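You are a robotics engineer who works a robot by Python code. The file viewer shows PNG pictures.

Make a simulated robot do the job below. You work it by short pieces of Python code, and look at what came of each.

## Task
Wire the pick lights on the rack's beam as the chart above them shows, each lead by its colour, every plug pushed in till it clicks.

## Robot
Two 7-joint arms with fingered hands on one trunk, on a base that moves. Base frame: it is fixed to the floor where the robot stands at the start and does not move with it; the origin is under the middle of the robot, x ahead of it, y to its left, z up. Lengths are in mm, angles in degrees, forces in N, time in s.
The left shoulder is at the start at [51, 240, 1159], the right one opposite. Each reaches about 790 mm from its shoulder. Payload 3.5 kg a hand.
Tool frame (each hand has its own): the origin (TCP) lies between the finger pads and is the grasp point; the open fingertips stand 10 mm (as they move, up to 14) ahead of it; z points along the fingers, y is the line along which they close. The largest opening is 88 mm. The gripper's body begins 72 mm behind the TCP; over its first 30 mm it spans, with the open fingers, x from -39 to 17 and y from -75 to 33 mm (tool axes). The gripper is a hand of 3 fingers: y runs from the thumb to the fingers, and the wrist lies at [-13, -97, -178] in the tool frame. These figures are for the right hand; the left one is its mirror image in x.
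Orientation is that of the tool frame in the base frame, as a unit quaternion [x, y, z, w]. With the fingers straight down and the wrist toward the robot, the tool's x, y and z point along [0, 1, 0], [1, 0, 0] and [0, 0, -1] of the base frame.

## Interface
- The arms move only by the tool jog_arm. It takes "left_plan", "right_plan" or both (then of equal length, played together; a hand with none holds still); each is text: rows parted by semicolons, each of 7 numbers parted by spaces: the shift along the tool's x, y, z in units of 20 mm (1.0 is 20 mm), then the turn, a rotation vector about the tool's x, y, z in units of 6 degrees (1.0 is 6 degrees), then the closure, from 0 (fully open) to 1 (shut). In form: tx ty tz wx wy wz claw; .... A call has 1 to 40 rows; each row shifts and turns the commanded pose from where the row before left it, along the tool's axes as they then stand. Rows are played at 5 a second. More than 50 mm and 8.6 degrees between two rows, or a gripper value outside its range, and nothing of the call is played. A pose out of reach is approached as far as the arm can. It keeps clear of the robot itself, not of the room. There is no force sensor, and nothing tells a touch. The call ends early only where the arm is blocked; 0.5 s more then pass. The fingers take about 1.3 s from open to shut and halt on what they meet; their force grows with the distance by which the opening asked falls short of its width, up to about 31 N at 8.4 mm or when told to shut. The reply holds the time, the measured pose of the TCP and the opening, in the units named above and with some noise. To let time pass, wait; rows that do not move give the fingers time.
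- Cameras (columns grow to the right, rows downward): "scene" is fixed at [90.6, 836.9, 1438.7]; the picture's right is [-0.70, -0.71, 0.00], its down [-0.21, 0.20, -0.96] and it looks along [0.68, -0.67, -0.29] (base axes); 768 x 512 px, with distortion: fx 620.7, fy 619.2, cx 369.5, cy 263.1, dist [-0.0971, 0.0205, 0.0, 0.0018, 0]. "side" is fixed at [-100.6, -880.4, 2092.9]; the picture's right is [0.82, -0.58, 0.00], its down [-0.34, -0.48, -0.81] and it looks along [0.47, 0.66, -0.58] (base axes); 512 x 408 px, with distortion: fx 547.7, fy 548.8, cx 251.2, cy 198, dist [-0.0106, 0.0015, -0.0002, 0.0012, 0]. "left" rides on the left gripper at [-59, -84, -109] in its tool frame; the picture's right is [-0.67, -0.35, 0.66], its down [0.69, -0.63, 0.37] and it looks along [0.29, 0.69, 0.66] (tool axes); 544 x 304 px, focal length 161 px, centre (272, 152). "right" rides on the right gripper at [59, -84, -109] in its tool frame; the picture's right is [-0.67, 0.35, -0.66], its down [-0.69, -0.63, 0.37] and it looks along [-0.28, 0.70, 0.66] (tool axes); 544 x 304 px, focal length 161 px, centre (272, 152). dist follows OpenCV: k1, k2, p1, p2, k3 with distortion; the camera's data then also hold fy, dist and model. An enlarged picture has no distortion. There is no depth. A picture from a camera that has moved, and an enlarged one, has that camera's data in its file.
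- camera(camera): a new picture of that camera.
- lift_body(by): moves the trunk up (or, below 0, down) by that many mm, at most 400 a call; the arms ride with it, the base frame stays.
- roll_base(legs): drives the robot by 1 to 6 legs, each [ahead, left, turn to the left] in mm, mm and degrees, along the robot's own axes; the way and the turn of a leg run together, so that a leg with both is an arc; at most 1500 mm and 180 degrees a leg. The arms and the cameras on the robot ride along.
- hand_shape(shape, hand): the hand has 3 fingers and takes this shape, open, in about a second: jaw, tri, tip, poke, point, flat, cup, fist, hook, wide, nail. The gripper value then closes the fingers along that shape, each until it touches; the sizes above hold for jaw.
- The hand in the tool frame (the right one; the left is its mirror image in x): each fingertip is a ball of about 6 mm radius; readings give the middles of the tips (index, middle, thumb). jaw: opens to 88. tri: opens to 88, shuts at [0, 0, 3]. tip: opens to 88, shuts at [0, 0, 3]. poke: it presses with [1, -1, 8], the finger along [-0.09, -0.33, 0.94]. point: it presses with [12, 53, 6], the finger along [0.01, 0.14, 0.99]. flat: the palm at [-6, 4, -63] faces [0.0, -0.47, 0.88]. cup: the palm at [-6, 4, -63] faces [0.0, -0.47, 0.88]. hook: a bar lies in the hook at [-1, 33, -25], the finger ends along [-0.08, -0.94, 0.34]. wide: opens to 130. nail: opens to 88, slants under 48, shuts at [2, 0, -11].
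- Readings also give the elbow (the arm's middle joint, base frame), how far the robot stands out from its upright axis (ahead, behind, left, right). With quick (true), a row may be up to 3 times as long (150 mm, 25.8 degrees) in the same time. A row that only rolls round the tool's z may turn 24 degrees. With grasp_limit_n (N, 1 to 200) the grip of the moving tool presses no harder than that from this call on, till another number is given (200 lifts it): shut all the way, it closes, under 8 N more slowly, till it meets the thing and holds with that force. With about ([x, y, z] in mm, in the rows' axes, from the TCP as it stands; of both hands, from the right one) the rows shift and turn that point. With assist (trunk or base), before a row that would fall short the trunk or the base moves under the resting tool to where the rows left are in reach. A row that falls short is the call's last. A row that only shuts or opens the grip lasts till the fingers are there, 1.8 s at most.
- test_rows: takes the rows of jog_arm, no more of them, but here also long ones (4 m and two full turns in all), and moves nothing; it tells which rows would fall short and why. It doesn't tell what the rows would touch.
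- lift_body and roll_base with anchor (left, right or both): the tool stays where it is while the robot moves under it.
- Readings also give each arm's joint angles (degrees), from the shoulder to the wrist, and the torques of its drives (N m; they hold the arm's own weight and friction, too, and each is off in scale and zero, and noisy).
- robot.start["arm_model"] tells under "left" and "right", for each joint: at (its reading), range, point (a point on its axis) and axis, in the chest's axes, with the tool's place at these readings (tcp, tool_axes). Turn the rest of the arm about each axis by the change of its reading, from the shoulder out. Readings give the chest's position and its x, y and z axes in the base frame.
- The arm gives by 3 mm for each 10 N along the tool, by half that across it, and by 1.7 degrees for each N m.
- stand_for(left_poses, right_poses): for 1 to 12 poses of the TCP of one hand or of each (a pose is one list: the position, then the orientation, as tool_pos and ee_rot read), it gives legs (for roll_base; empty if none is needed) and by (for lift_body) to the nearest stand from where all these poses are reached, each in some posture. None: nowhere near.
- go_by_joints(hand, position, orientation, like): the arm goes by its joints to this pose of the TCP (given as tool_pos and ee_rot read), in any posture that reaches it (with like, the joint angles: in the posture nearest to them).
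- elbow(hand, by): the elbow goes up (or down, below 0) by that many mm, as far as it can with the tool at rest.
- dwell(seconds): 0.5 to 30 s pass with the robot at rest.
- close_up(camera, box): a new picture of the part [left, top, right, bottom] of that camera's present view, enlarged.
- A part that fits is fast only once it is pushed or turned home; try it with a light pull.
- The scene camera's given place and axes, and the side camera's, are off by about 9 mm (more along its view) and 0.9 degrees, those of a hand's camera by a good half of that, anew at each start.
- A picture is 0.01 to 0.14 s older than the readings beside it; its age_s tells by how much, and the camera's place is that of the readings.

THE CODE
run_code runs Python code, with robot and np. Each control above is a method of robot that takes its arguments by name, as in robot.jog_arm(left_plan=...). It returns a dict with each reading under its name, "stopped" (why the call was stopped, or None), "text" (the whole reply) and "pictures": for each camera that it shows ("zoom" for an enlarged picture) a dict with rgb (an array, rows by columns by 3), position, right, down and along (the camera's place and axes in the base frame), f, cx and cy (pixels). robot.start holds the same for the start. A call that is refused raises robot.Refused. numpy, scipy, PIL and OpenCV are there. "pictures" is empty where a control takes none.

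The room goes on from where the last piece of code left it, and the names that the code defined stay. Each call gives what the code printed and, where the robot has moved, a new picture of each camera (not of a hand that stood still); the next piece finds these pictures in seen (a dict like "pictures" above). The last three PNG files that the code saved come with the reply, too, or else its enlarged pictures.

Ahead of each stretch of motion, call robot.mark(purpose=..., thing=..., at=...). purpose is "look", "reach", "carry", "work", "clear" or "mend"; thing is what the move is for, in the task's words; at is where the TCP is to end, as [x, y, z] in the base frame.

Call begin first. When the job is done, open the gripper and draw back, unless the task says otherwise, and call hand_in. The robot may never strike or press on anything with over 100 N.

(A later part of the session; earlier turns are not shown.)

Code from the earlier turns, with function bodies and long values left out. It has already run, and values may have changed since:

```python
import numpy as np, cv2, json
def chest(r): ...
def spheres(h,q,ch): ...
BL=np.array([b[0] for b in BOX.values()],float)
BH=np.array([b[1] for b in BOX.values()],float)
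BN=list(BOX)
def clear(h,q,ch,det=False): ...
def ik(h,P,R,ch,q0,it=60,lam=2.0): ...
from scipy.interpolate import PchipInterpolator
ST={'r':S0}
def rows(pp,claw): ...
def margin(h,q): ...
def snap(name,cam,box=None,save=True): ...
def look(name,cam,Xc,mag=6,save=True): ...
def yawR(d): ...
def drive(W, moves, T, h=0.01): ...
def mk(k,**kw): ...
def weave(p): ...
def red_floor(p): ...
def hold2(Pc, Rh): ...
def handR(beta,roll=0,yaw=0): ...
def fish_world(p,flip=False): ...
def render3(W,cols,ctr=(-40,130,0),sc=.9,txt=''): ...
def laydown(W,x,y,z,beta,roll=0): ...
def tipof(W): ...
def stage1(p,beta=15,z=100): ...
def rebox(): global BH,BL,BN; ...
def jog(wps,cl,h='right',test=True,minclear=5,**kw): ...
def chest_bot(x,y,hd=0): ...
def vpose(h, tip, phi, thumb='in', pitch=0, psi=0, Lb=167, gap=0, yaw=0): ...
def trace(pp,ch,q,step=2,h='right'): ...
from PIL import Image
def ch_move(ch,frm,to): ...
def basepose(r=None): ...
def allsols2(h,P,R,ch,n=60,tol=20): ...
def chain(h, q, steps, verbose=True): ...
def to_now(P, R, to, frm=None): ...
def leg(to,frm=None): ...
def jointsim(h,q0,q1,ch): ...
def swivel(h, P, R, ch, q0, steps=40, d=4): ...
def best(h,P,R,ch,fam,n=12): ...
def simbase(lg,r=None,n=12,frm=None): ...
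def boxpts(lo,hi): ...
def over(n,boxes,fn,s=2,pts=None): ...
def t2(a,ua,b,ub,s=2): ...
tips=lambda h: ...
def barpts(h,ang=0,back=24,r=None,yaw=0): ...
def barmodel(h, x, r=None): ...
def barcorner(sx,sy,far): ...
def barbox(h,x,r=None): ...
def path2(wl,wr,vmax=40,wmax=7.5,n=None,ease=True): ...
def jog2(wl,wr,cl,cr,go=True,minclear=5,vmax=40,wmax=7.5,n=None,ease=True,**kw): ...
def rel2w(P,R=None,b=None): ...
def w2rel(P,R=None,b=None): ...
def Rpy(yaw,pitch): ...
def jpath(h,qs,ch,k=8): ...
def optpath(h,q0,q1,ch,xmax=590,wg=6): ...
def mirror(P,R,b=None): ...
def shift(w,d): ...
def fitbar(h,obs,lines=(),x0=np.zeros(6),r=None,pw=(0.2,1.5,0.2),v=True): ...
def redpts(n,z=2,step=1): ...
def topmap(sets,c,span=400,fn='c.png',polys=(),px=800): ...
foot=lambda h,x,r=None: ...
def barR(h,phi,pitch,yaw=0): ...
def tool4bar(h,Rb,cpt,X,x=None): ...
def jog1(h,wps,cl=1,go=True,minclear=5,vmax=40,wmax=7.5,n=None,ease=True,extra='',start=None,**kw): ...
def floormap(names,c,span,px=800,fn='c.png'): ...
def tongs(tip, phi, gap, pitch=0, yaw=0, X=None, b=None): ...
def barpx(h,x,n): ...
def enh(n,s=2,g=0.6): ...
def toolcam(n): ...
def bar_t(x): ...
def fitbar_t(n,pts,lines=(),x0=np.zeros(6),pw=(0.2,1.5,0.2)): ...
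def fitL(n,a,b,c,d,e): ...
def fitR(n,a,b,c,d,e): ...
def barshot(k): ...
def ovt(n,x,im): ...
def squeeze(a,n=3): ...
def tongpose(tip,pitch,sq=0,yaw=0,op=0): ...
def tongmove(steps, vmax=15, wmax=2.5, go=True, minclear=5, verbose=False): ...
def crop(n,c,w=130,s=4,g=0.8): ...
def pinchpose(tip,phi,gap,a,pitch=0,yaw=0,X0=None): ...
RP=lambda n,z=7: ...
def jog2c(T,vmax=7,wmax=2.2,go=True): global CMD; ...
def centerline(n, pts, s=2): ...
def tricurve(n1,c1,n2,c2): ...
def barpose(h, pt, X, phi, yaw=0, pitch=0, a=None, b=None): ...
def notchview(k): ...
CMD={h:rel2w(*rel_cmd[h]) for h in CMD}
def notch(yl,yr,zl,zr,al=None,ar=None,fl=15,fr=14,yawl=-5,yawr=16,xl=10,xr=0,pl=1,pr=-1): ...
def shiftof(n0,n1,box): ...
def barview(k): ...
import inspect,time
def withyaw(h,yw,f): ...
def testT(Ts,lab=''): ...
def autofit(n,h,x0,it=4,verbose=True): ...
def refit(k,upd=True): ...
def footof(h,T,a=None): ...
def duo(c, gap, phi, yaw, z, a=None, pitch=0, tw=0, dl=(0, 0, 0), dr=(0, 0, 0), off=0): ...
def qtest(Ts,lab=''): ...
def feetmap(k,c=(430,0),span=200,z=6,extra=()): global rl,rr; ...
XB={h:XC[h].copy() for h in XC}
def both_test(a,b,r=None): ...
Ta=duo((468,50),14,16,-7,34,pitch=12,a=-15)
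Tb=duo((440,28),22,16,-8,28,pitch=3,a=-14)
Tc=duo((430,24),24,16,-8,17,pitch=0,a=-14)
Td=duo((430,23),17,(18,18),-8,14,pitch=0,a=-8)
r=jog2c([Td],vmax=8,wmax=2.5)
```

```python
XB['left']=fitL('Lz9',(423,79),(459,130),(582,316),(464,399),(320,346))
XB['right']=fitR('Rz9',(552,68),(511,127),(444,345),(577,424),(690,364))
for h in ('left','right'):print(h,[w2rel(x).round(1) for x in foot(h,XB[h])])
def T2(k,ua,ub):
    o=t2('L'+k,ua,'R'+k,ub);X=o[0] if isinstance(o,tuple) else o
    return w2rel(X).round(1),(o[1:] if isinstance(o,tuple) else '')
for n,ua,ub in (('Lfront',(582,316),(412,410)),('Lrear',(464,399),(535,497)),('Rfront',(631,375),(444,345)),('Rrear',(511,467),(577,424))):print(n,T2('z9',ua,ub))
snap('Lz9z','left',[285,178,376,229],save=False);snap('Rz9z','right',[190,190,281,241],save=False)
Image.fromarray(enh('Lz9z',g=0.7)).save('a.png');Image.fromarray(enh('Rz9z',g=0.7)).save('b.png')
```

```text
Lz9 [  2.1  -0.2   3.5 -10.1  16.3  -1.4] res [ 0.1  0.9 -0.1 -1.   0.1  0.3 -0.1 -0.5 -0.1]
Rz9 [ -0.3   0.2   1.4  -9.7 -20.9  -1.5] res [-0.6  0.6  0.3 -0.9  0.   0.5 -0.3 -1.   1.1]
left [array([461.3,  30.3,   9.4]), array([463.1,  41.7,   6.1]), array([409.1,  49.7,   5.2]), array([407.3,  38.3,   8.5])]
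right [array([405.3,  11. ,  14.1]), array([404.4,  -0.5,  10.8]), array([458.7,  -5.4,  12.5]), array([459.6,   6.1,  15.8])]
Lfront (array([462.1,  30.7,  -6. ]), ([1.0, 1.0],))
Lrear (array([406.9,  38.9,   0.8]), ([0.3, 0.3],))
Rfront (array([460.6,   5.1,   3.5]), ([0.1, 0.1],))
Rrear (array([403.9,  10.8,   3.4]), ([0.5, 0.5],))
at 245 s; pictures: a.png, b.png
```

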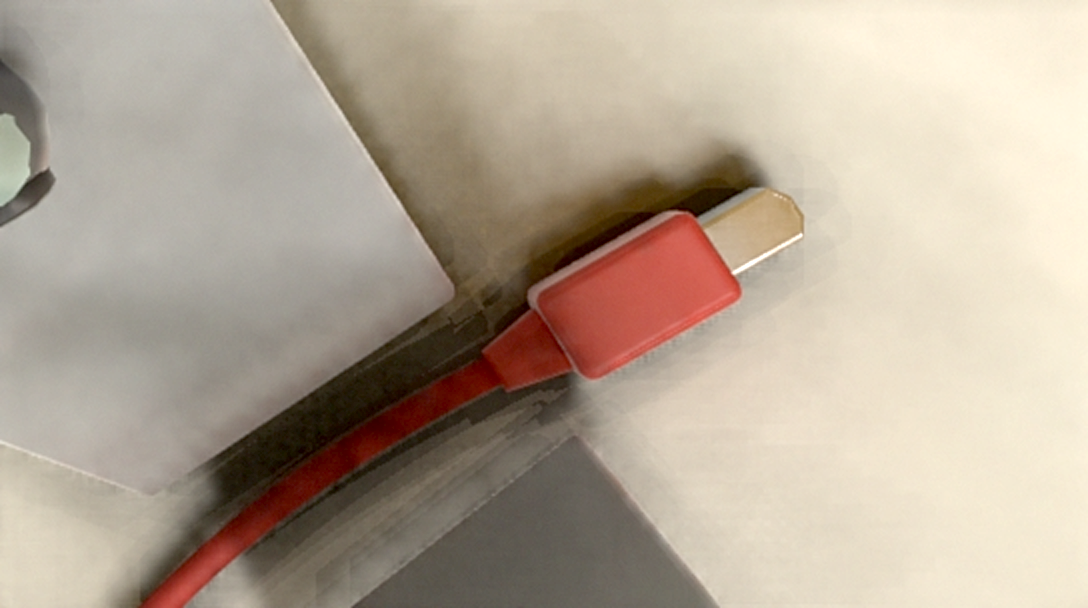

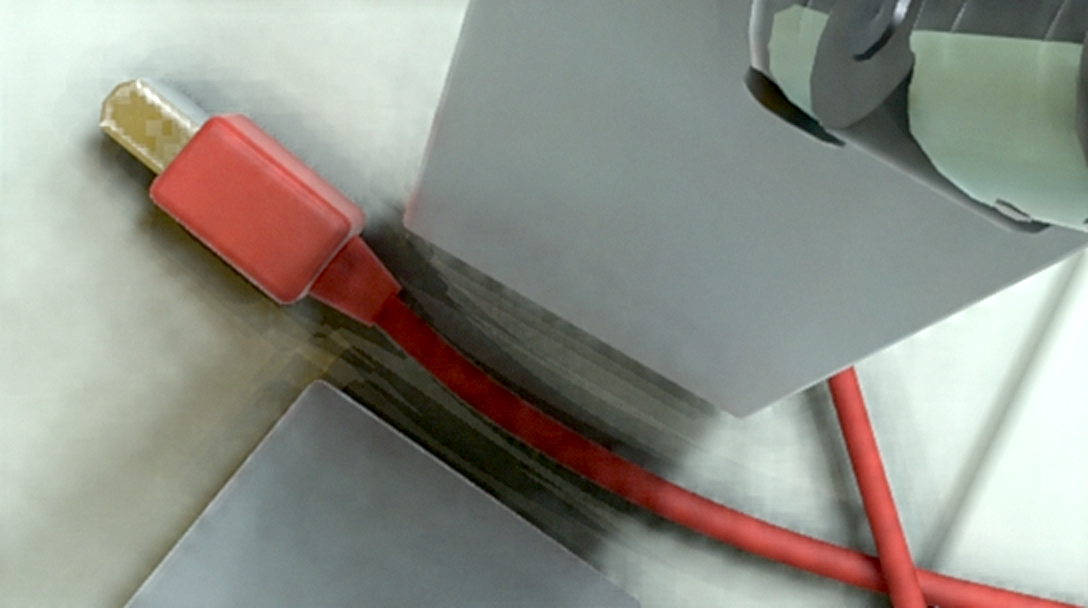

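```python
for n,ua,ub in (('top rl',(537,297),(286,300)),('top rr',(592,376),(352,226)),('top fr',(740,293),(222,120)),('top fl',(686,214),(152,190)),('relief tip',(494,370),(388,307)),('Lfront',(455,293),(320,380)),('Rfront',(574,434),(403,222))):print(n,T2('z9z',ua,ub))
print(T2('z9',(428,492),(642,492)))
```

```text
top rl (array([470.6,  22. ,   1.2]), ([0.1, 0.1],))
top rr (array([467.5,   9.3,   1.2]), ([0.8, 0.8],))
top fr (array([491.9,   3.5,   0.6]), ([0.8, 0.8],))
top fl (array([495.3,  16.1,   1. ]), ([0.2, 0.2],))
relief tip (array([457.8,  18.1,  -5.4]), ([0.5, 0.5],))
Lfront (array([461.7,  30.1,  -1.9]), ([0.6, 0.6],))
Rfront (array([460.2,   5.7,   4.5]), ([0.1, 0.1],))
(array([371.2,  23.6,  -3.8]), ([1.1, 1.1],))
at 245 s; pictures: none, as the robot has not moved
```

```python
XB['left'][3]=-10.2;XB['right'][3]=-10
DZ={'left':-2.5,'right':-3.6}
c1=(430.5,21.5)
Te=duo(c1,20,18,-9,7,pitch=0);Tf=duo(c1,14,18.5,-9,4.6,pitch=0)
testT([Te,Tf])
r=jog2c([Te,Tf],vmax=5,wmax=2)
def zoomv(k,Xc=None):
    Xc=rel2w((452,19,6)) if Xc is None else Xc
    look('L'+k+'z','left',Xc,save=False);look('R'+k+'z','right',Xc,save=False)
    Image.fromarray(enh('L'+k+'z',g=0.6)).save('a.png');Image.fromarray(enh('R'+k+'z',g=0.6)).save('b.png')
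if r:
    zoomv('y0')
    for h in ('left','right'):print(h,[w2rel(x).round(1) for x in foot(h,XB[h])])
```

```text
1 rows; room (57, 15, 'low', 'L', 1) hand-hand 5 margin 10 qL [ 36.  -2. -20.  42. 142.  46. -56.] qR [ 48.  -5. -58.  25. 154.  54.  -5.]
     OK
5 rows; room (57, 15, 'low', 'L', 5) hand-hand 5 margin 10 qL [ 36.  -2. -20.  43. 142.  46. -56.] qR [ 48.  -5. -58.  25. 154.  54.  -5.]
t 246.5 stopped None | left [594.2 323.9 162.3] open 8.3 q [35.3, -1.6, -19.8, 44.3, 142.1, 47.5, -56.5] elbow [352.8, 414.4, 565.6] clear (58, 15, 'low')
t 246.5 stopped None | right [581.5 190.  160.8] open 9.5 q [45.7, -2.5, -55.7, 31.7, 150.7, 57.6, -8.3] elbow [421.8, 46.1, 575.9] clear (74, 15, 'low')
   err left [ 1.9 -0.4  1.7] [-0.1 -0.4 -0.5] [[-5.0, 8.2, 3.2], [9.8, 9.4, 4.1], [0.0, -12.3, 2.1]] [4.48, -0.86, 0.54, 2.48, -0.02, -0.1, 0.06]
   err right [-0.3 -0.4  3.3] [ 0.3 -0.2 -0.4] [[5.4, 9.4, 3.0], [-9.8, 11.2, 2.7], [-0.3, -11.7, 1.6]] [8.32, -2.53, 0.07, 1.97, -0.29, 0.07, 0.01]
left [array([461.4,  24.6,   3.9]), array([463.1,  35.9,   0. ]), array([409. ,  43.7,  -0.1]), array([407.4,  32.5,   3.7])]
right [array([401.7,  19.3,   4.4]), array([400.1,   8.1,   0.6]), array([454.1,   0.2,   0.6]), array([455.8,  11.4,   4.5])]
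at 246 s; pictures: scene, right, left, side, a.png, b.png
```

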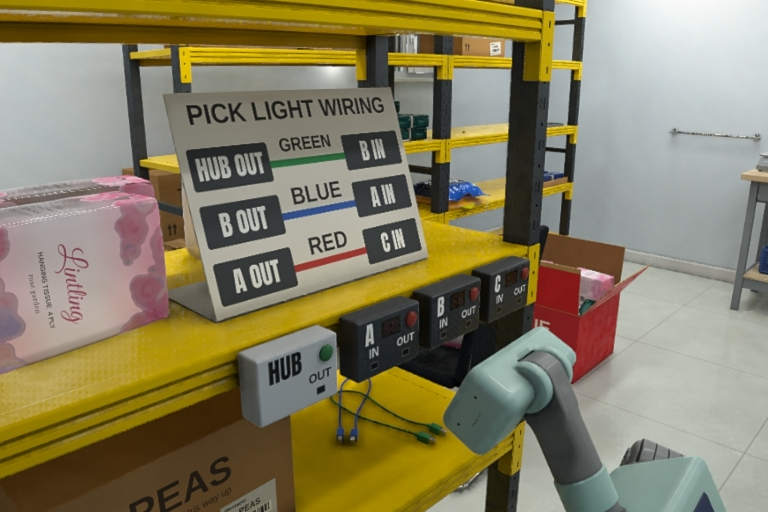

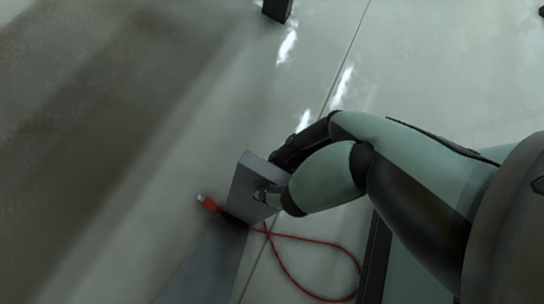

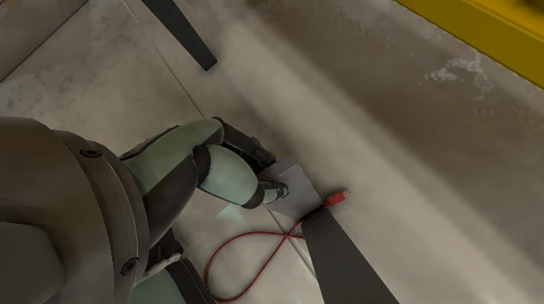

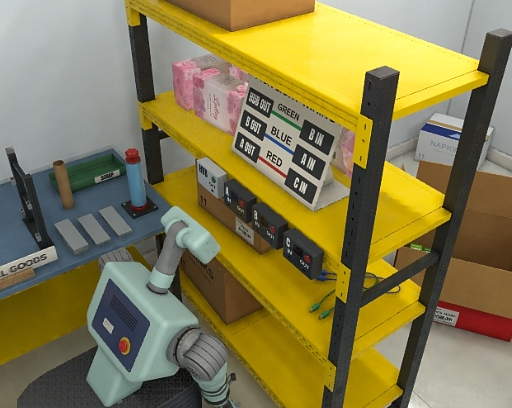

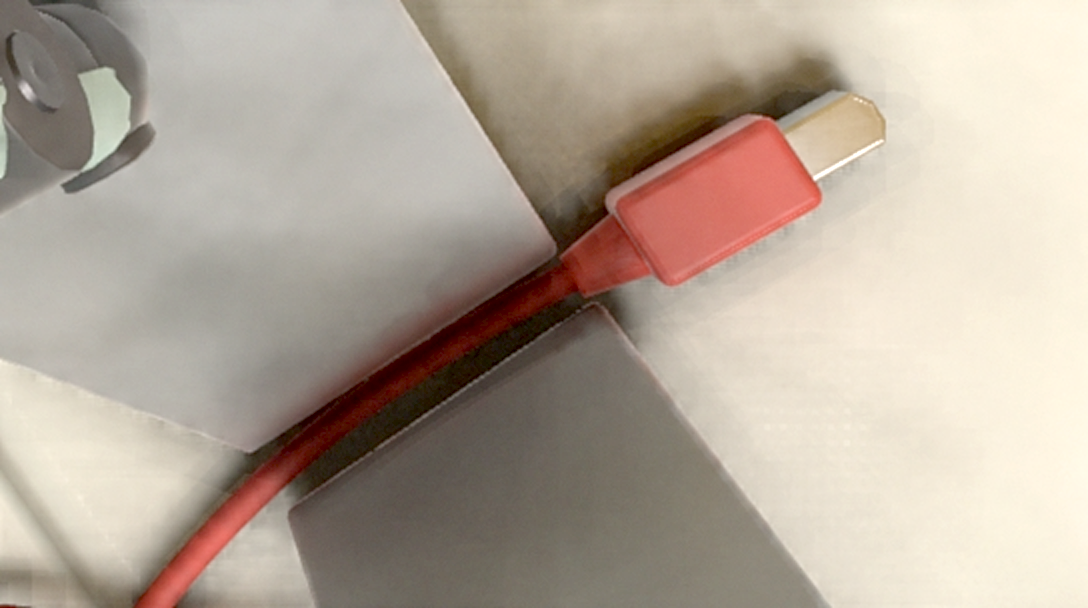

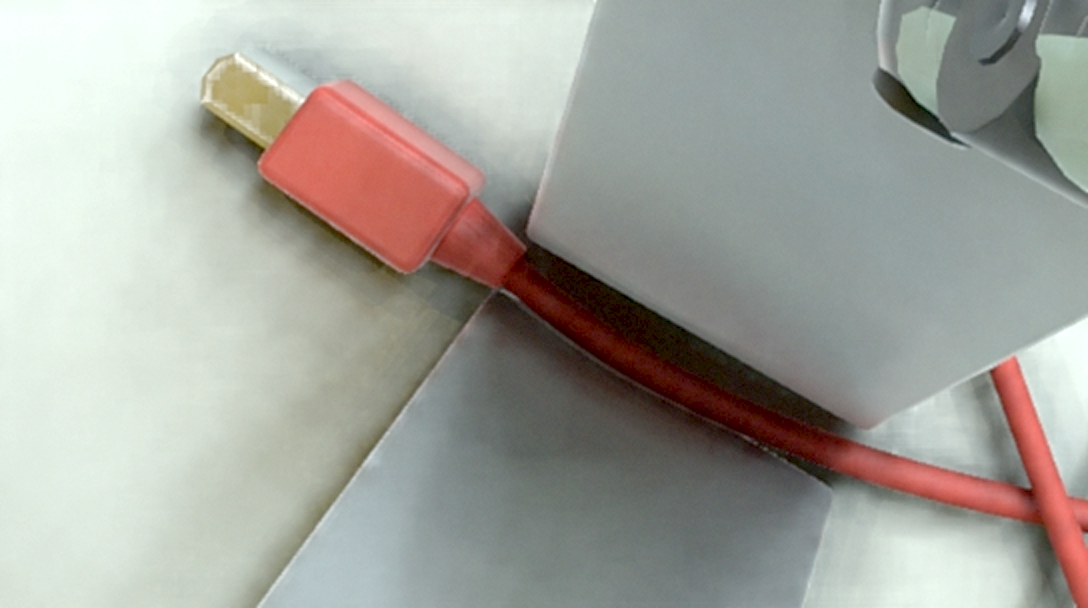

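```python
for n,ua,ub in (('top rl',(616,207),(407,269)),('top rr',(670,283),(471,193)),('top fr',(820,198),(324,88)),('top fl',(767,118),(260,165)),('relief tip',(573,274),(512,269)),('Lfront',(557,254),(497,288)),('Rfront',(599,301),(526,234)),('Lrear',(250,455),(834,490)),('Rrear',(287,512),(868,431))):print(n,T2('y0z',ua,ub))
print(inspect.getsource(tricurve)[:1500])
```

```text
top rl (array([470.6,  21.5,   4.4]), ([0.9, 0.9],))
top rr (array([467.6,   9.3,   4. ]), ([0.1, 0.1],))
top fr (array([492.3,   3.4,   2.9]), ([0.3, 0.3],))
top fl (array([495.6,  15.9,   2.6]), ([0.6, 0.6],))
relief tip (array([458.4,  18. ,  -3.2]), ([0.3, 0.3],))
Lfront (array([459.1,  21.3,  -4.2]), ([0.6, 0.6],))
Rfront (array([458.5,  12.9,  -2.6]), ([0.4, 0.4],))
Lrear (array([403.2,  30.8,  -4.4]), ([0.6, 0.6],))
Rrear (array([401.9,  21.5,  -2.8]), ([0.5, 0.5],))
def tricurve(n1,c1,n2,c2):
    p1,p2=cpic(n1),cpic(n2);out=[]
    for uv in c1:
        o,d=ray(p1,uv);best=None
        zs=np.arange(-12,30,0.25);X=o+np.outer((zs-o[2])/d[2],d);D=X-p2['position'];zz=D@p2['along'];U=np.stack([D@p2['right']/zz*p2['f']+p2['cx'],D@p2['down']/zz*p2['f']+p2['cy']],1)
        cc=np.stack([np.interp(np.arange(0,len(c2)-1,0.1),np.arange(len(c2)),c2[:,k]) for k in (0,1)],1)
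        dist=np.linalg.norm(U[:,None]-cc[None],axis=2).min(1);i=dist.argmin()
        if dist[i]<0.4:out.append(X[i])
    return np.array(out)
at 246 s; pictures: none, as the robot has not moved
```

```python
DZ={'left':-5.3,'right':-7.8}
Tf=duo(c1,14,18.5,-9,4.6,pitch=0)
r=jog2c([Tf],vmax=3,wmax=2)
if r:
    zoomv('y1')
    for h in ('left','right'):print(h,[w2rel(x).round(1) for x in foot(h,XB[h])])
```

```text
3 rows; room (57, 15, 'low', 'L', 1) hand-hand 20 margin 13 qL [ 37.  -2. -20.  41. 142.  45. -55.] qR [ 50.  -8. -54.  17. 151.  49.  -3.]
t 247.3 stopped None | left [594.  323.5 161.2] open 8.4 q [36.0, -1.8, -19.6, 42.8, 141.9, 46.6, -55.7] elbow [355.6, 412.3, 567.2] clear (57, 15, 'low')
t 247.3 stopped None | right [582.9 188.5 156.1] open 9.7 q [47.9, -3.5, -59.9, 27.0, 154.8, 54.8, -4.9] elbow [427.6, 52.2, 581.6] clear (73, 15, 'low')
   err left [1.5 0.  3.4] [-0.1 -0.4 -0.6] [[-5.0, 8.2, 3.2], [10.2, 10.1, 3.2], [0.0, -12.3, 2.1]] [3.83, -1.41, 0.3, 1.97, 0.08, -0.14, 0.09]
   err right [ 1.  -1.3  2.8] [ 0.3 -0.1 -0.4] [[5.4, 9.4, 3.0], [-9.8, 11.2, 2.7], [-0.3, -11.7, 1.6]] [7.1, -2.37, 0.38, 1.89, -0.13, -0.02, -0.09]
left [array([461.2,  23.4,   2.8]), array([462.9,  34.7,  -1.1]), array([408.9,  42.6,  -1.2]), array([407.2,  31.4,   2.6])]
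right [array([403.4,  17.1,  -0.3]), array([401.7,   5.8,  -4.2]), array([455.7,  -2.3,  -4. ]), array([457.4,   8.9,  -0.2])]
at 247 s; pictures: scene, right, side, a.png, b.png
```

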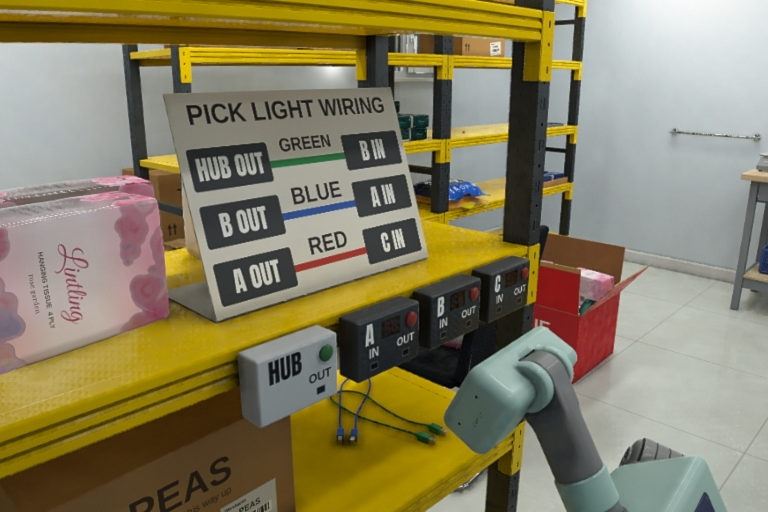

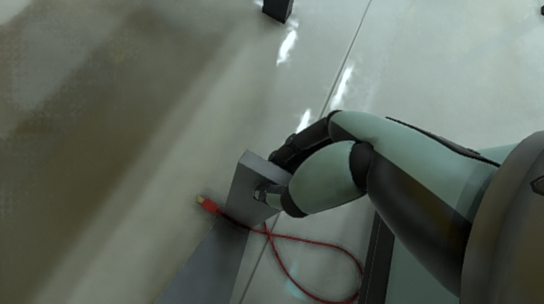

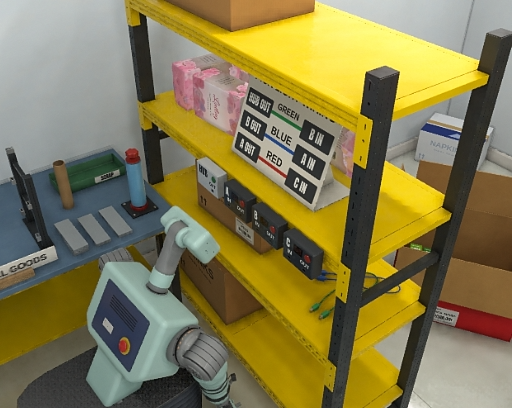

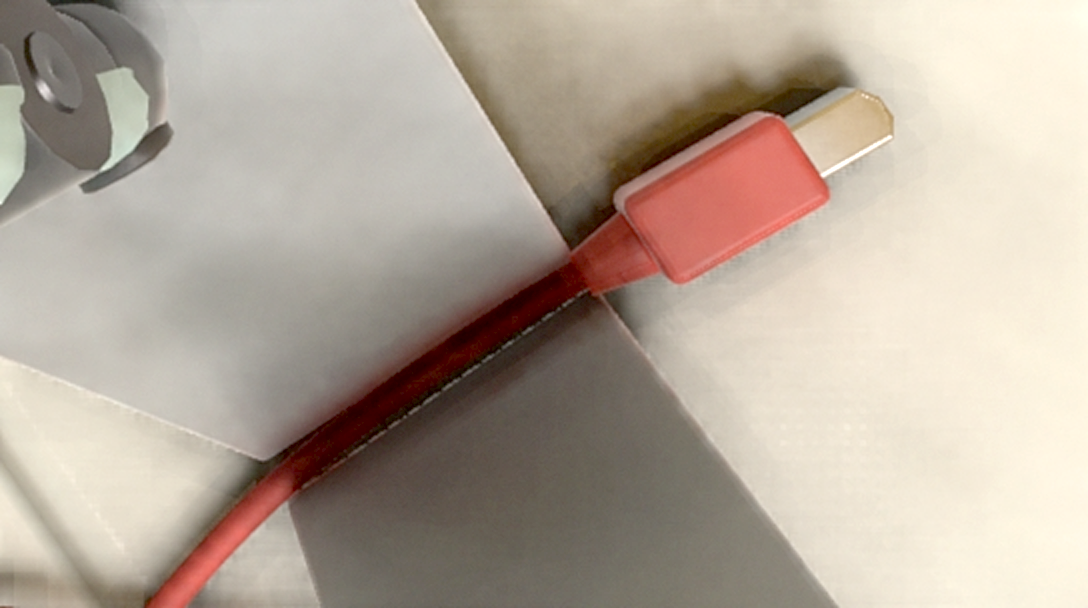

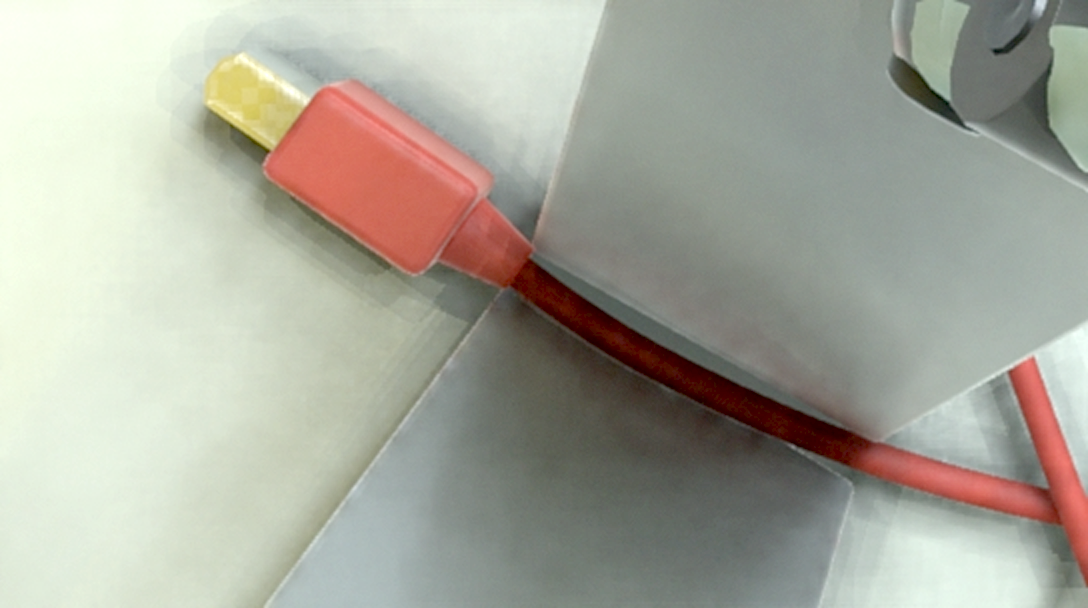

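```python
for n,ua,ub in (('top rl',(624,204),(414,271)),('top rr',(678,281),(479,196)),('top fr',(828,196),(331,88)),('top fl',(775,116),(265,166)),('relief tip',(582,273),(520,270)),('Lfront',(572,258),(508,285)),('Rfront',(598,291),(532,252)),('Lrear',(263,463),(853,485)),('Rrear',(288,499),(877,441))):print(n,T2('y1z',ua,ub))
barview('y1')
```

```text
top rl (array([470.5,  21.5,   3.2]), ([0.5, 0.5],))
top rr (array([467.3,   9.3,   4. ]), ([1.5, 1.5],))
top fr (array([492. ,   3.3,   2. ]), ([1.2, 1.2],))
top fl (array([495.3,  15.8,   1.8]), ([0.8, 0.8],))
relief tip (array([458.3,  17.8,  -3.6]), ([1.1, 1.1],))
Lfront (array([458.9,  20.2,  -3.7]), ([0.9, 0.9],))
Rfront (array([457.9,  14.7,  -2.2]), ([1.3, 1.3],))
Lrear (array([402.7,  29.3,  -4.9]), ([0.7, 0.7],))
Rrear (array([401.7,  23. ,  -6. ]), ([0.8, 0.8],))
at 247 s; pictures: a.png, b.png
```

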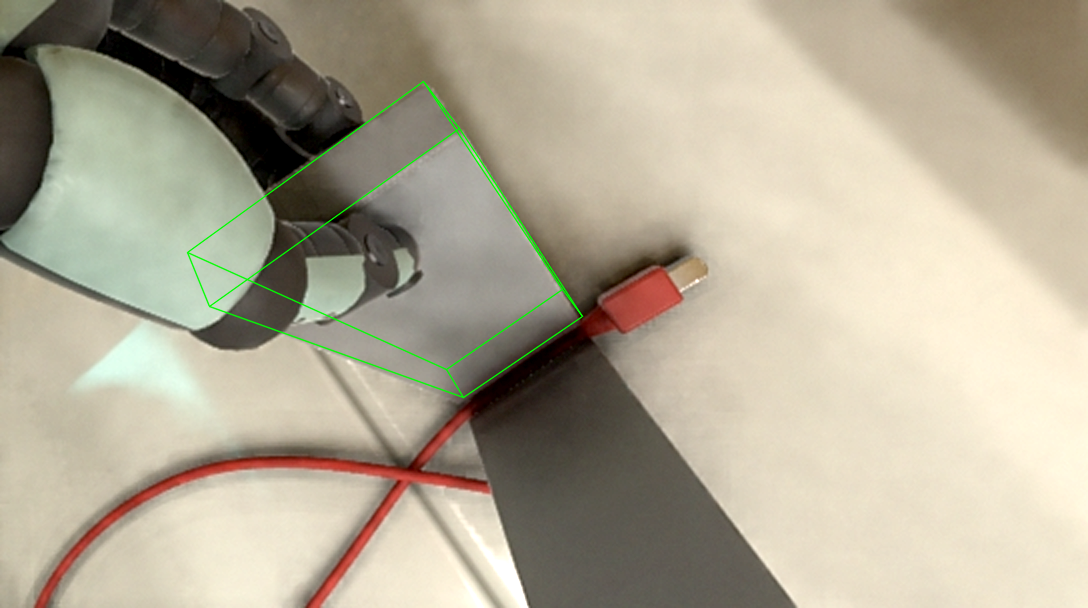

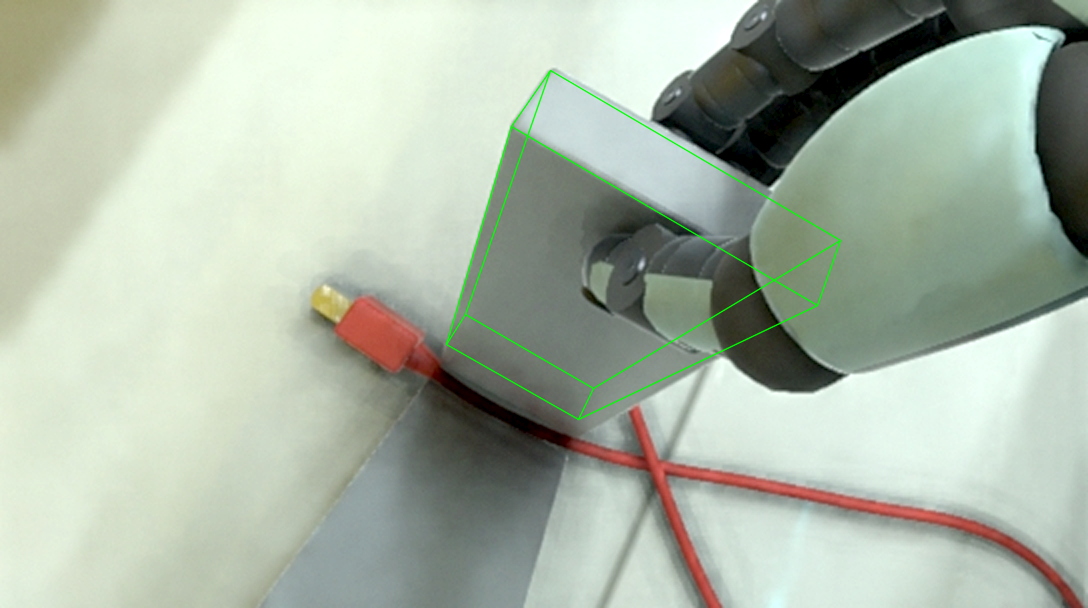

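```python
DZ={'left':-6.8,'right':-7.6}
for phi,a in ((13,-19),(14,-19),(14,-21),(13,-22),(15,-17)):
    Tg=duo(c1,7,(17.5,17.5),-9,4.4,a=-13);Th=duo(c1,6,phi,-9,3.6,a=a)
    testT([Tg,Th],str((phi,a)))
```

```text
(13, -19) ik fails 0 True False
ik fails 1 True False
1 rows; room (1000000000.0,) hand-hand 1000000000 margin 1000000000 qL [ 36.  -2. -20.  43. 142.  47. -56.] qR [ 48.  -4. -60.  27. 155.  55.  -5.]
     OK
(14, -19) ik fails 0 True False
1 rows; room (59, 15, 'low', 'L', 1) hand-hand 20 margin 9 qL [ 37.  -2. -19.  40. 148.  41. -58.] qR [ 50.  -7. -59.  18. 155.  45.   0.]
     OK
(14, -21) ik fails 0 True False
1 rows; room (59, 15, 'low', 'L', 1) hand-hand 34 margin 9 qL [ 37.  -1. -19.  41. 152.  39. -61.] qR [ 48.  -5. -59.  23. 155.  44.  -0.]
     OK
(13, -22) ik fails 0 True False
1 rows; room (59, 15, 'low', 'L', 1) hand-hand 29 margin 9 qL [ 37.  -2. -19.  41. 152.  40. -61.] qR [ 48.  -5. -59.  23. 155.  44.   0.]
     OK
(15, -17) ik fails 0 True False
1 rows; room (59, 15, 'low', 'L', 1) hand-hand 19 margin 9 qL [ 37.  -2. -19.  40. 146.  42. -57.] qR [ 51.  -9. -58.  15. 155.  44.   1.]
     OK
at 247 s; pictures: scene, side
```

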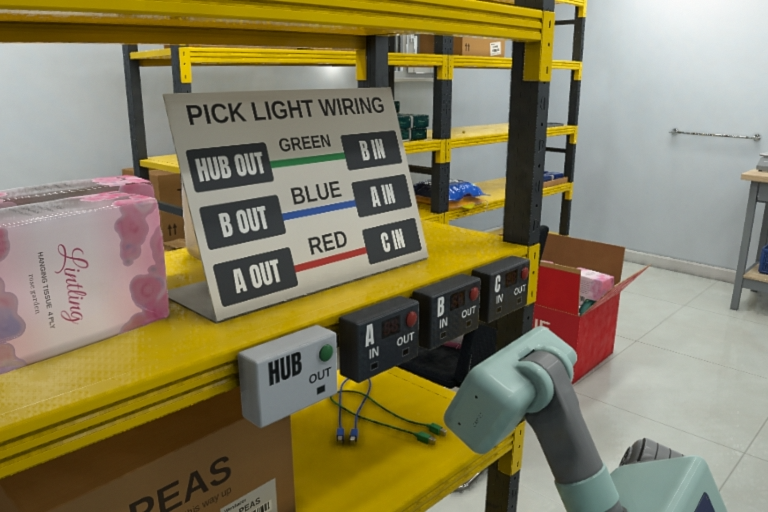

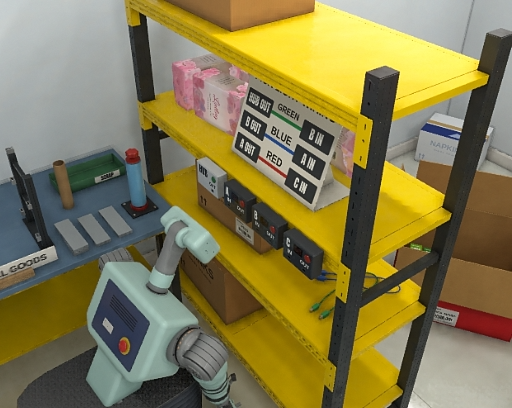

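```python
Tf2=duo(c1,13,18.5,-9,4.6);Tg=duo(c1,7,17.5,-9,4.4,a=-13);Th=duo(c1,6,14,-9,3.6,a=-21)
r=jog2c([Tf2,Tg,Th],vmax=3,wmax=1.5)
if r:
    XB['left'][3]=-20.5;XB['right'][3]=-20.5
    zoomv('y2')
    for h in ('left','right'):print(h,[w2rel(x).round(1) for x in foot(h,XB[h])])
```

```text
ik fails 0 True False
ik fails 1 True False
ik fails 2 True False
ik fails 3 True False
8 rows; room (58, 15, 'low', 'L', 4) hand-hand 24 margin 8 qL [ 37.  -1. -19.  41. 152.  39. -61.] qR [ 48.  -5. -59.  23. 155.  44.  -0.]
t 249.4 stopped None | left [593.5 308.8 161.3] open 10.0 q [35.4, -1.3, -18.9, 43.7, 150.9, 41.8, -61.2] elbow [349.0, 417.2, 564.5] clear (59, 15, 'low')
t 249.4 stopped None | right [583.7 204.  159.7] open 11.4 q [46.1, -1.5, -59.1, 31.5, 154.4, 50.2, -3.8] elbow [425.7, 40.8, 579.7] clear (77, 15, 'low')
   err left [2.3 0.  2.3] [-0.7 -0.5 -0.1] [[-5.9, 8.4, 3.3], [10.2, 10.1, 3.2], [0.7, -14.0, 1.9]] [2.21, -2.39, -0.24, 1.1, 0.61, -0.04, 0.03]
   err right [ 0.7 -2.2  3.4] [-0.5 -0.1 -0.5] [[4.5, 9.5, 2.4], [-8.8, 11.3, 2.2], [0.4, -13.2, 2.1]] [7.13, -4.25, -0.05, 1.97, 0.18, -0.97, -0.02]
left [array([461.6,  21.4,  -0.8]), array([463.3,  32.9,  -3.7]), array([409.3,  40.9,  -4. ]), array([407.6,  29.4,  -1.2])]
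right [array([403.7,  20.8,  -0.8]), array([401.9,   9.3,  -3.7]), array([455.9,   1.2,  -3.5]), array([457.7,  12.7,  -0.7])]
at 249 s; pictures: scene, right, left, side, a.png, b.png
```

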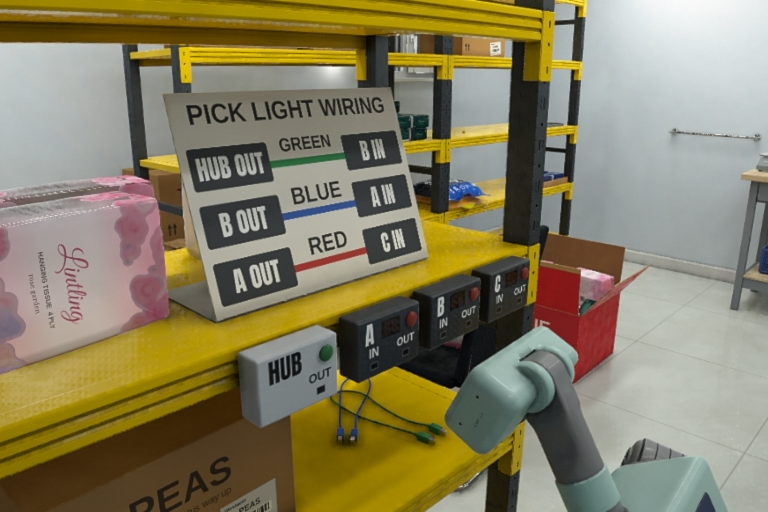

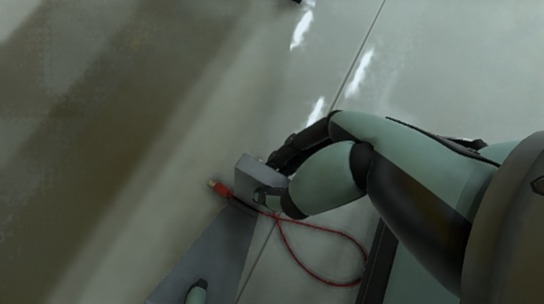

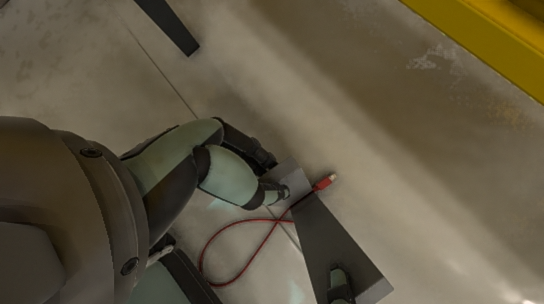

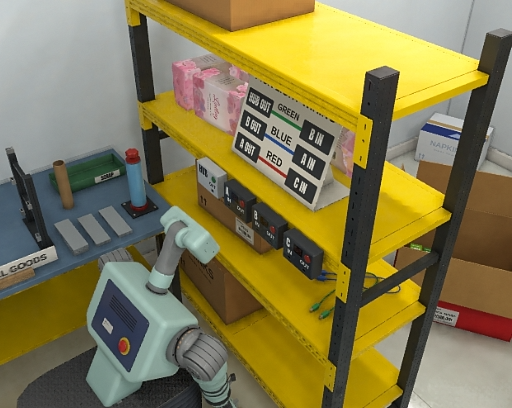

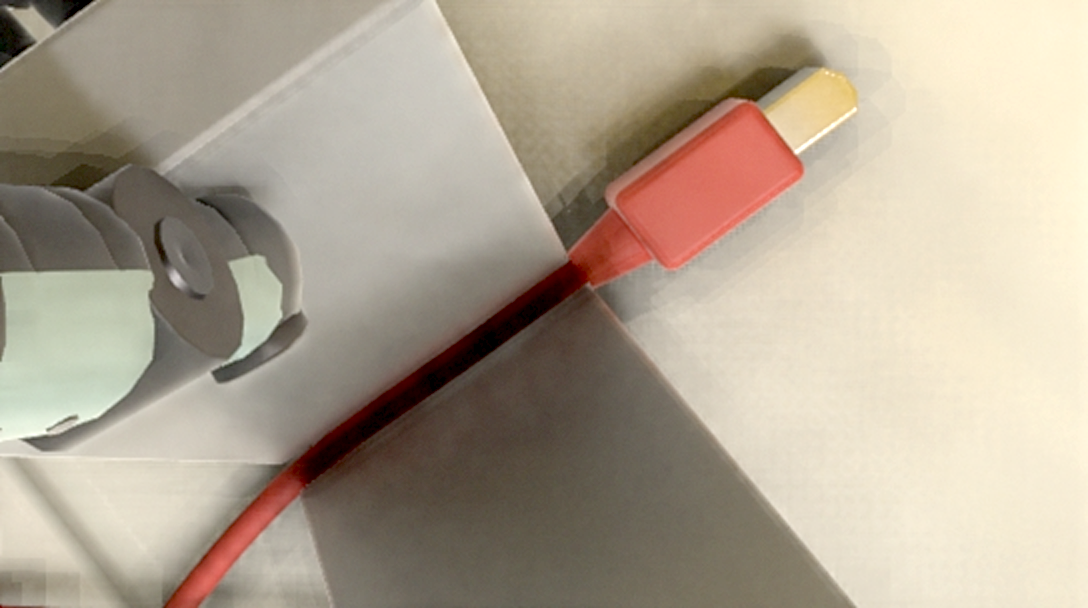

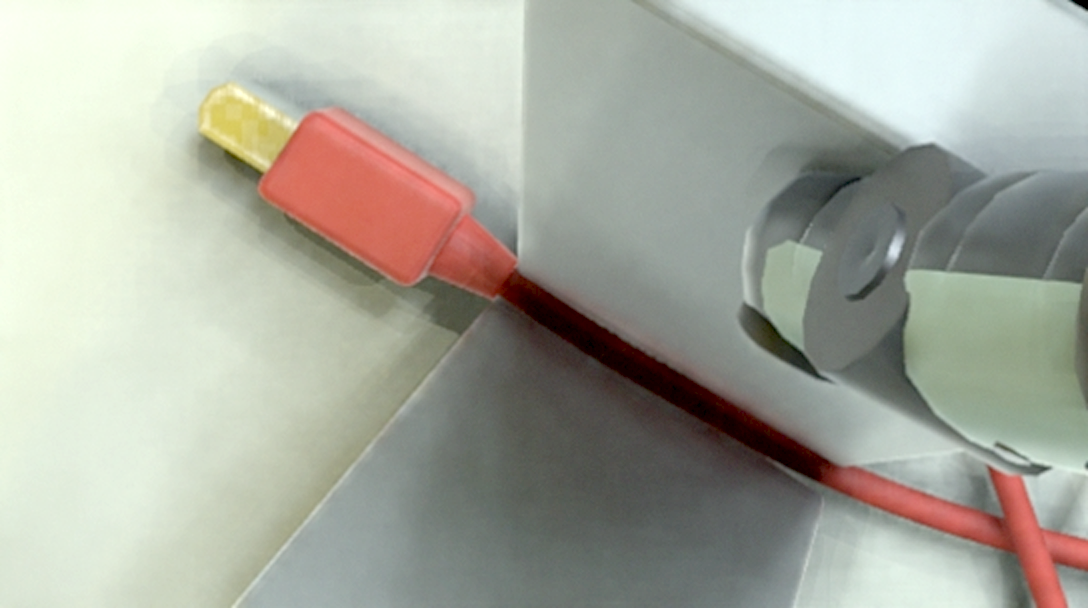

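```python
REF={h:w2rel(*CMD[h]) for h in CMD};TIP0=np.array([c1[0],c1[1],3.0])
G0=yawR(9)
for h in REF:
    P,R=REF[h];REF[h]=(TIP0+G0@(P-TIP0),G0@R)
TS=dict(tip=TIP0.copy(),pitch=0,sq=0,yaw=-9,open=0)
T=tongpose(TIP0,0,0,-9);print([np.abs(T[h][0]-CMD[h][0]).max() for h in T])
print(list(zip(BN,BL.tolist(),BH.tolist())))
r=ST['r'];ch=chest(r);print(ch[0],w2rel(ch[0]));print({k:v for k,v in r.items() if k not in('text','pictures')})
```

```text
[np.float64(0.0), np.float64(1.1368683772161603e-13)]
[('shelf', [694.0, -200.0, 699.0], [1150.0, 900.0, 753.0]), ('upper', [694.0, -200.0, 1088.0], [1150.0, 900.0, 1139.0]), ('lights', [645.0, -103.0, 1048.0], [694.0, 476.0, 1139.0]), ('post', [688.0, -205.0, 0.0], [756.0, -163.0, 2000.0]), ('post2', [1090.0, -205.0, 0.0], [1150.0, -163.0, 2000.0]), ('brace', [750.0, -205.0, 950.0], [1100.0, -170.0, 995.0]), ('carton', [775.0, 326.0, 749.0], [1146.0, 720.0, 972.0]), ('bench', [-600.0, 614.0, 690.0], [650.0, 1400.0, 802.0]), ('top', [694.0, -200.0, 1430.0], [1150.0, 900.0, 1530.0]), ('chart', [730.0, 0.0, 1139.0], [900.0, 480.0, 1400.0]), ('film', [500.0, 690.0, 800.0], [620.0, 820.0, 1100.0]), ('frame', [60.0, 725.0, 800.0], [200.0, 950.0, 1140.0]), ('sign', [-200.0, 610.0, 800.0], [200.0, 680.0, 880.0]), ('low', [694.0, -200.0, 250.0], [1150.0, 900.0, 306.0]), ('drinks', [730.0, 390.0, 305.0], [1100.0, 800.0, 600.0]), ('benchlow', [-600.0, 630.0, 150.0], [640.0, 1400.0, 320.0]), ('wall', [-900.0, -2000.0, 0.0], [-612.0, 1400.0, 2500.0]), ('benchleg', [590.0, 645.0, 0.0], [645.0, 700.0, 700.0])]
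[286.1 207.6 886.9] [125.9   0.4 886.9]
{'stopped': None, 'time': 249.4, 'left_tool_pos': [593.5, 308.8, 161.3], 'left_ee_rot': [0.023, 0.945, -0.298, 0.136], 'left_opening': 10.0, 'left_shape': 'jaw', 'left_fingertips': [[-5.9, 8.4, 3.3], [10.2, 10.1, 3.2], [0.7, -14.0, 1.9]], 'left_joint angles': [35.4, -1.3, -18.9, 43.7, 150.9, 41.8, -61.2], 'left_joint torques': [2.21, -2.39, -0.24, 1.1, 0.61, -0.04, 0.03], 'left_elbow': [349.0, 417.2, 564.5], 'right_tool_pos': [583.7, 204.0, 159.7], 'right_ee_rot': [0.937, -0.062, 0.187, -0.287], 'right_opening': 11.4, 'right_shape': 'jaw', 'right_fingertips': [[4.5, 9.5, 2.4], [-8.8, 11.3, 2.2], [0.4, -13.2, 2.1]], 'right_joint angles': [46.1, -1.5, -59.1, 31.5, 154.4, 50.2, -3.8], 'right_joint torques': [7.13, -4.25, -0.05, 1.97, 0.18, -0.97, -0.02], 'right_elbow': [425.7, 40.8, 579.7], "left joints allow a turn about the tool's z of": [30.0, -50.0], "right joints allow a turn about the tool's z of": [70.0, -20.0], 'trunk travel left (down, up)': [-1.0, 453.0], 'robot x, y, heading': [160.7, 196.0, 5.1], 'stands out': [470.0, 252.0, 304.0, 307.0], 'chest position': [286.1, 207.6, 886.9], 'chest axes': [[0.8557, 0.077, -0.5118], [-0.0897, 0.996, -0.0001], [0.5097, 0.046, 0.8591]]}
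at 249 s; pictures: none, as the robot has not moved
```

```python
def ttest(steps,n=3,base=None,verbose=True):
    K=np.array([[*TS['tip'],TS['pitch'],TS['sq'],TS['yaw'],TS['open']]]+[list(s)+[0]*(7-len(s)) for s in steps],float)
    KK=PchipInterpolator(np.arange(len(K)),K)(np.linspace(0,len(K)-1,(len(K)-1)*n+1))
    TT=[tongpose(k[:3],*k[3:]) for k in KK];a=[t['left'] for t in TT];b=[t['right'] for t in TT]
    t=robot.test_rows(left_plan=rows(a,1),right_plan=rows(b,1))['text']
    print(steps[-1],'OK' if 'fall short' not in t else t[:330].replace('\n',' '))
    r=ST['r'];ch=chest(r);b0=basepose();q={h:np.array(r[h+'_joint angles']) for h in ('left','right')}
    for i,T in enumerate(TT):
        ok=True
        for h in q:
            q[h][3]=max(q[h][3],20);qq,o=ik(h,*T[h],ch,q[h]);ok&=o
            if o:q[h]=qq
        if verbose and i%n==0 and i>0:
            c2=ch if base is None else ch_move(ch,b0,base)
            print('   ',KK[i][:6].round(),ok,q['left'].round(),q['right'].round(),clear('left',q['left'],c2,True),clear('right',q['right'],c2,True))
ttest([(440,20,30,15,0,-6),(465,15,80,30,1,-3),(490,10,130,38,1,0)])
ttest([(440,20,30,15,0,-6),(465,15,80,30,1,-3),(490,10,130,38,1,0),(490,5,220,40,1,0),(490,0,300,42,1,0),(490,0,380,45,1,0)])
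ttest([(440,20,30,15,0,-6),(465,15,80,30,1,-3),(490,10,130,38,1,0),(540,5,220,45,1,0),(580,0,300,50,1,0),(620,0,375,52,1,0),(700,0,370,48,1,0),(770,0,345,42,1,0)])
```

```text
(490, 10, 130, 38, 1, 0) left hand would fall short: row 5, 8 (row 5: the arm would meet the robot's body; short by 4.0 mm and 2.0 degrees; no clear posture reaches the last pose from here; it does with the base -100.0 mm ahead and 0.0 to the left; it does with the tool turned by [-3.0, 7.0, -13.0] degrees about the base axes; with assist the robot look
    [440.  20.  30.  15.   0.  -6.] True [ 21.  -5. -14.  53. 123.  26. -36.] [ 40.  -1. -70.  35. 129.  57.  19.] (117, 1, 'bench') (145, 15, 'low')
    [465.  15.  80.  30.   1.  -3.] True [ 14.  -4. -19.  57.  73.  26.  15.] [ 37.   3. -79.  41. 109.  70.  28.] (116, 1, 'bench') (159, 19, 'low')
    [490.  10. 130.  38.   1.   0.] True [ 11.  -3. -25.  62.  65.  36.  20.] [ 37.  10. -81.  54. 101.  79.  24.] (116, 1, 'bench') (146, 19, 'low')
(490, 0, 380, 45, 1, 0) left hand would fall short: row 5, 9, 10, 11, 12, 13, 14, 15, 16, 17, 18 (row 5: the arm would meet the robot's body; short by 4.0 mm and 2.0 degrees; no clear posture reaches the last pose from here; it does with the base -100.0 mm ahead and 0.0 to the left; it does with the tool turned by [-14.0, -4.0, -26.0] degrees about the
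    [440.  20.  30.  15.   0.  -6.] True [ 21.  -5. -14.  53. 123.  26. -36.] [ 40.  -1. -70.  35. 129.  57.  19.] (117, 1, 'bench') (145, 15, 'low')
    [465.  15.  80.  30.   1.  -3.] True [ 14.  -4. -19.  57.  73.  26.  15.] [ 37.   3. -79.  41. 109.  70.  28.] (116, 1, 'bench') (159, 19, 'low')
    [490.  10. 130.  38.   1.   0.] True [ 11.  -3. -25.  62.  65.  36.  20.] [ 37.  10. -81.  54. 101.  79.  24.] (116, 1, 'bench') (146, 19, 'low')
    [490.   5. 220.  40.   1.   0.] True [ -6. -11. -19.  88.  75.  22.  -3.] [ 33.  22. -79.  85.  97.  91.   2.] (122, 0, 'bench') (154, 19, 'low')
    [490.   0. 300.  42.   1.   0.] True [-20. -21. -20. 106.  95.  12. -30.] [ 29.  28. -76. 104.  92.  99. -13.] (124, 0, 'bench') (188, 19, 'low')
    [490.   0. 380.  45.   1.   0.] True [-26. -16. -31. 120. 105.  20. -45.] [ 25.  29. -73. 119.  85. 104. -27.] (125, 0, 'bench') (239, 19, 'low')
(770, 0, 345, 42, 1, 0) left hand would fall short: row 5, 9 (row 5: the arm would meet the robot's body; short by 4.0 mm and 2.0 degrees; another posture of the arm reaches the last pose; with assist the robot looks for a place from which the rows are in reach) right hand would fall short: row 5 (row 5: the arm would meet the robot's body; short by 11
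    [440.  20.  30.  15.   0.  -6.] True [ 21.  -5. -14.  53. 123.  26. -36.] [ 40.  -1. -70.  35. 129.  57.  19.] (117, 1, 'bench') (145, 15, 'low')
    [465.  15.  80.  30.   1.  -3.] True [ 14.  -4. -19.  57.  73.  26.  15.] [ 37.   3. -79.  41. 109.  70.  28.] (116, 1, 'bench') (159, 19, 'low')
    [490.  10. 130.  38.   1.   0.] True [ 11.  -3. -25.  62.  65.  36.  20.] [ 37.  10. -81.  54. 101.  79.  24.] (116, 1, 'bench') (146, 19, 'low')
    [540.   5. 220.  45.   1.   0.] True [  4.  -6. -22.  80.  68.  30.   9.] [ 37.  20. -78.  75.  96.  88.   9.] (119, 1, 'bench') (113, 19, 'low')
    [580.   0. 300.  50.   1.   0.] True [  0. -13. -18.  93.  75.  22.  -4.] [ 38.  26. -75.  91.  94.  93.  -2.] (121, 0, 'bench') (116, 19, 'low')
    [620.   0. 375.  52.   1.   0.] True [ -0. -18. -17. 106. 108.  20. -44.] [ 40.  30. -69. 104.  98.  95. -14.] (106, 19, 'drinks') (154, 19, 'low')
    [700.   0. 370.  48.   1.   0.] True [ 20. -12. -13.  99. 123.  38. -59.] [ 51.  30. -65.  98. 116.  88. -14.] (30, 19, 'drinks') (101, 15, 'shelf')
    [770.   0. 345.  42.   1.   0.] True [ 38.  -8.  -7.  85. 131.  46. -65.] [ 61.  28. -61.  84. 135.  75. -13.] (12, 19, 'drinks') (92, 15, 'shelf')
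at 249 s; pictures: scene, side
```

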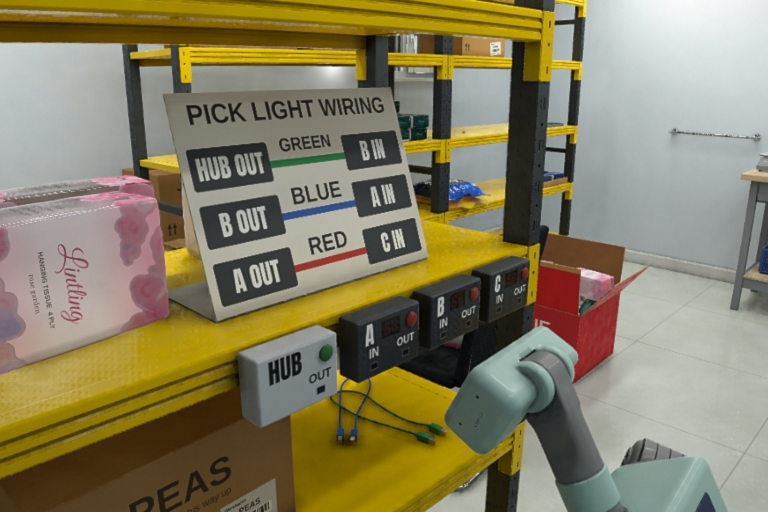

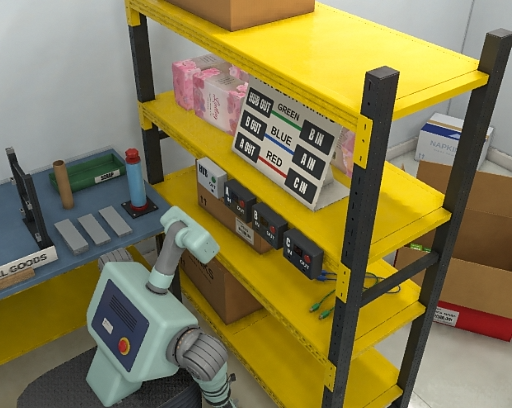

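```python
robot.mark(purpose='mend',thing='red lead: lift it off the floor in the bars',at=[float(v) for v in tongpose((470,15,38),18,1,-6)['left'][0]])
r=tongmove([(440,20,16,8,0.5,-8),(470,15,38,18,1,-6)],vmax=7,wmax=2)
def vlook(k):
    O,G=barmodel('left',XB['left']);zoomv(k,O+G@np.array([-20,-6,160]))
if r: vlook('y3')
```

```text
12 rows; room (59, 15, 'low', 'L', 0) hand-hand 34 margin 9 qL [ 23.  -6. -10.  51. 119.  21. -33.] qR [ 42.  -0. -70.  34. 126.  55.  22.]
t 251.1 stopped stopped in row 7 (left hand): the arm was blocked (arm near the robot's body); the commanded pose is now the measured one | left [581.6 310.  171.8] open 10.0 q [28.4, -0.7, -20.3, 51.2, 142.7, 36.9, -52.0] elbow [315.8, 423.6, 563.8] clear (90, 15, 'low')
t 251.1 stopped stopped in row 7 (left hand): the arm was blocked (arm near the robot's body); the commanded pose is now the measured one | right [573.2 206.2 170.4] open 11.5 q [40.9, -0.3, -59.1, 37.9, 138.3, 54.1, 3.6] elbow [401.0, 26.5, 569.4] clear (107, 15, 'low')
   err left [  1.4   3.5 -14.5] [ 1.4 11.1 -1.1] [[-3.6, 8.6, 2.3], [10.2, 11.2, 3.3], [0.1, -12.7, 2.0]]
   err right [ -4.9   2.6 -12.9] [-0.9 11.  -2.3] [[5.8, 8.5, 3.1], [-7.8, 11.7, 3.1], [0.4, -13.2, 2.1]]
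at 252 s; pictures: scene, right, left, side, a.png, b.png
```

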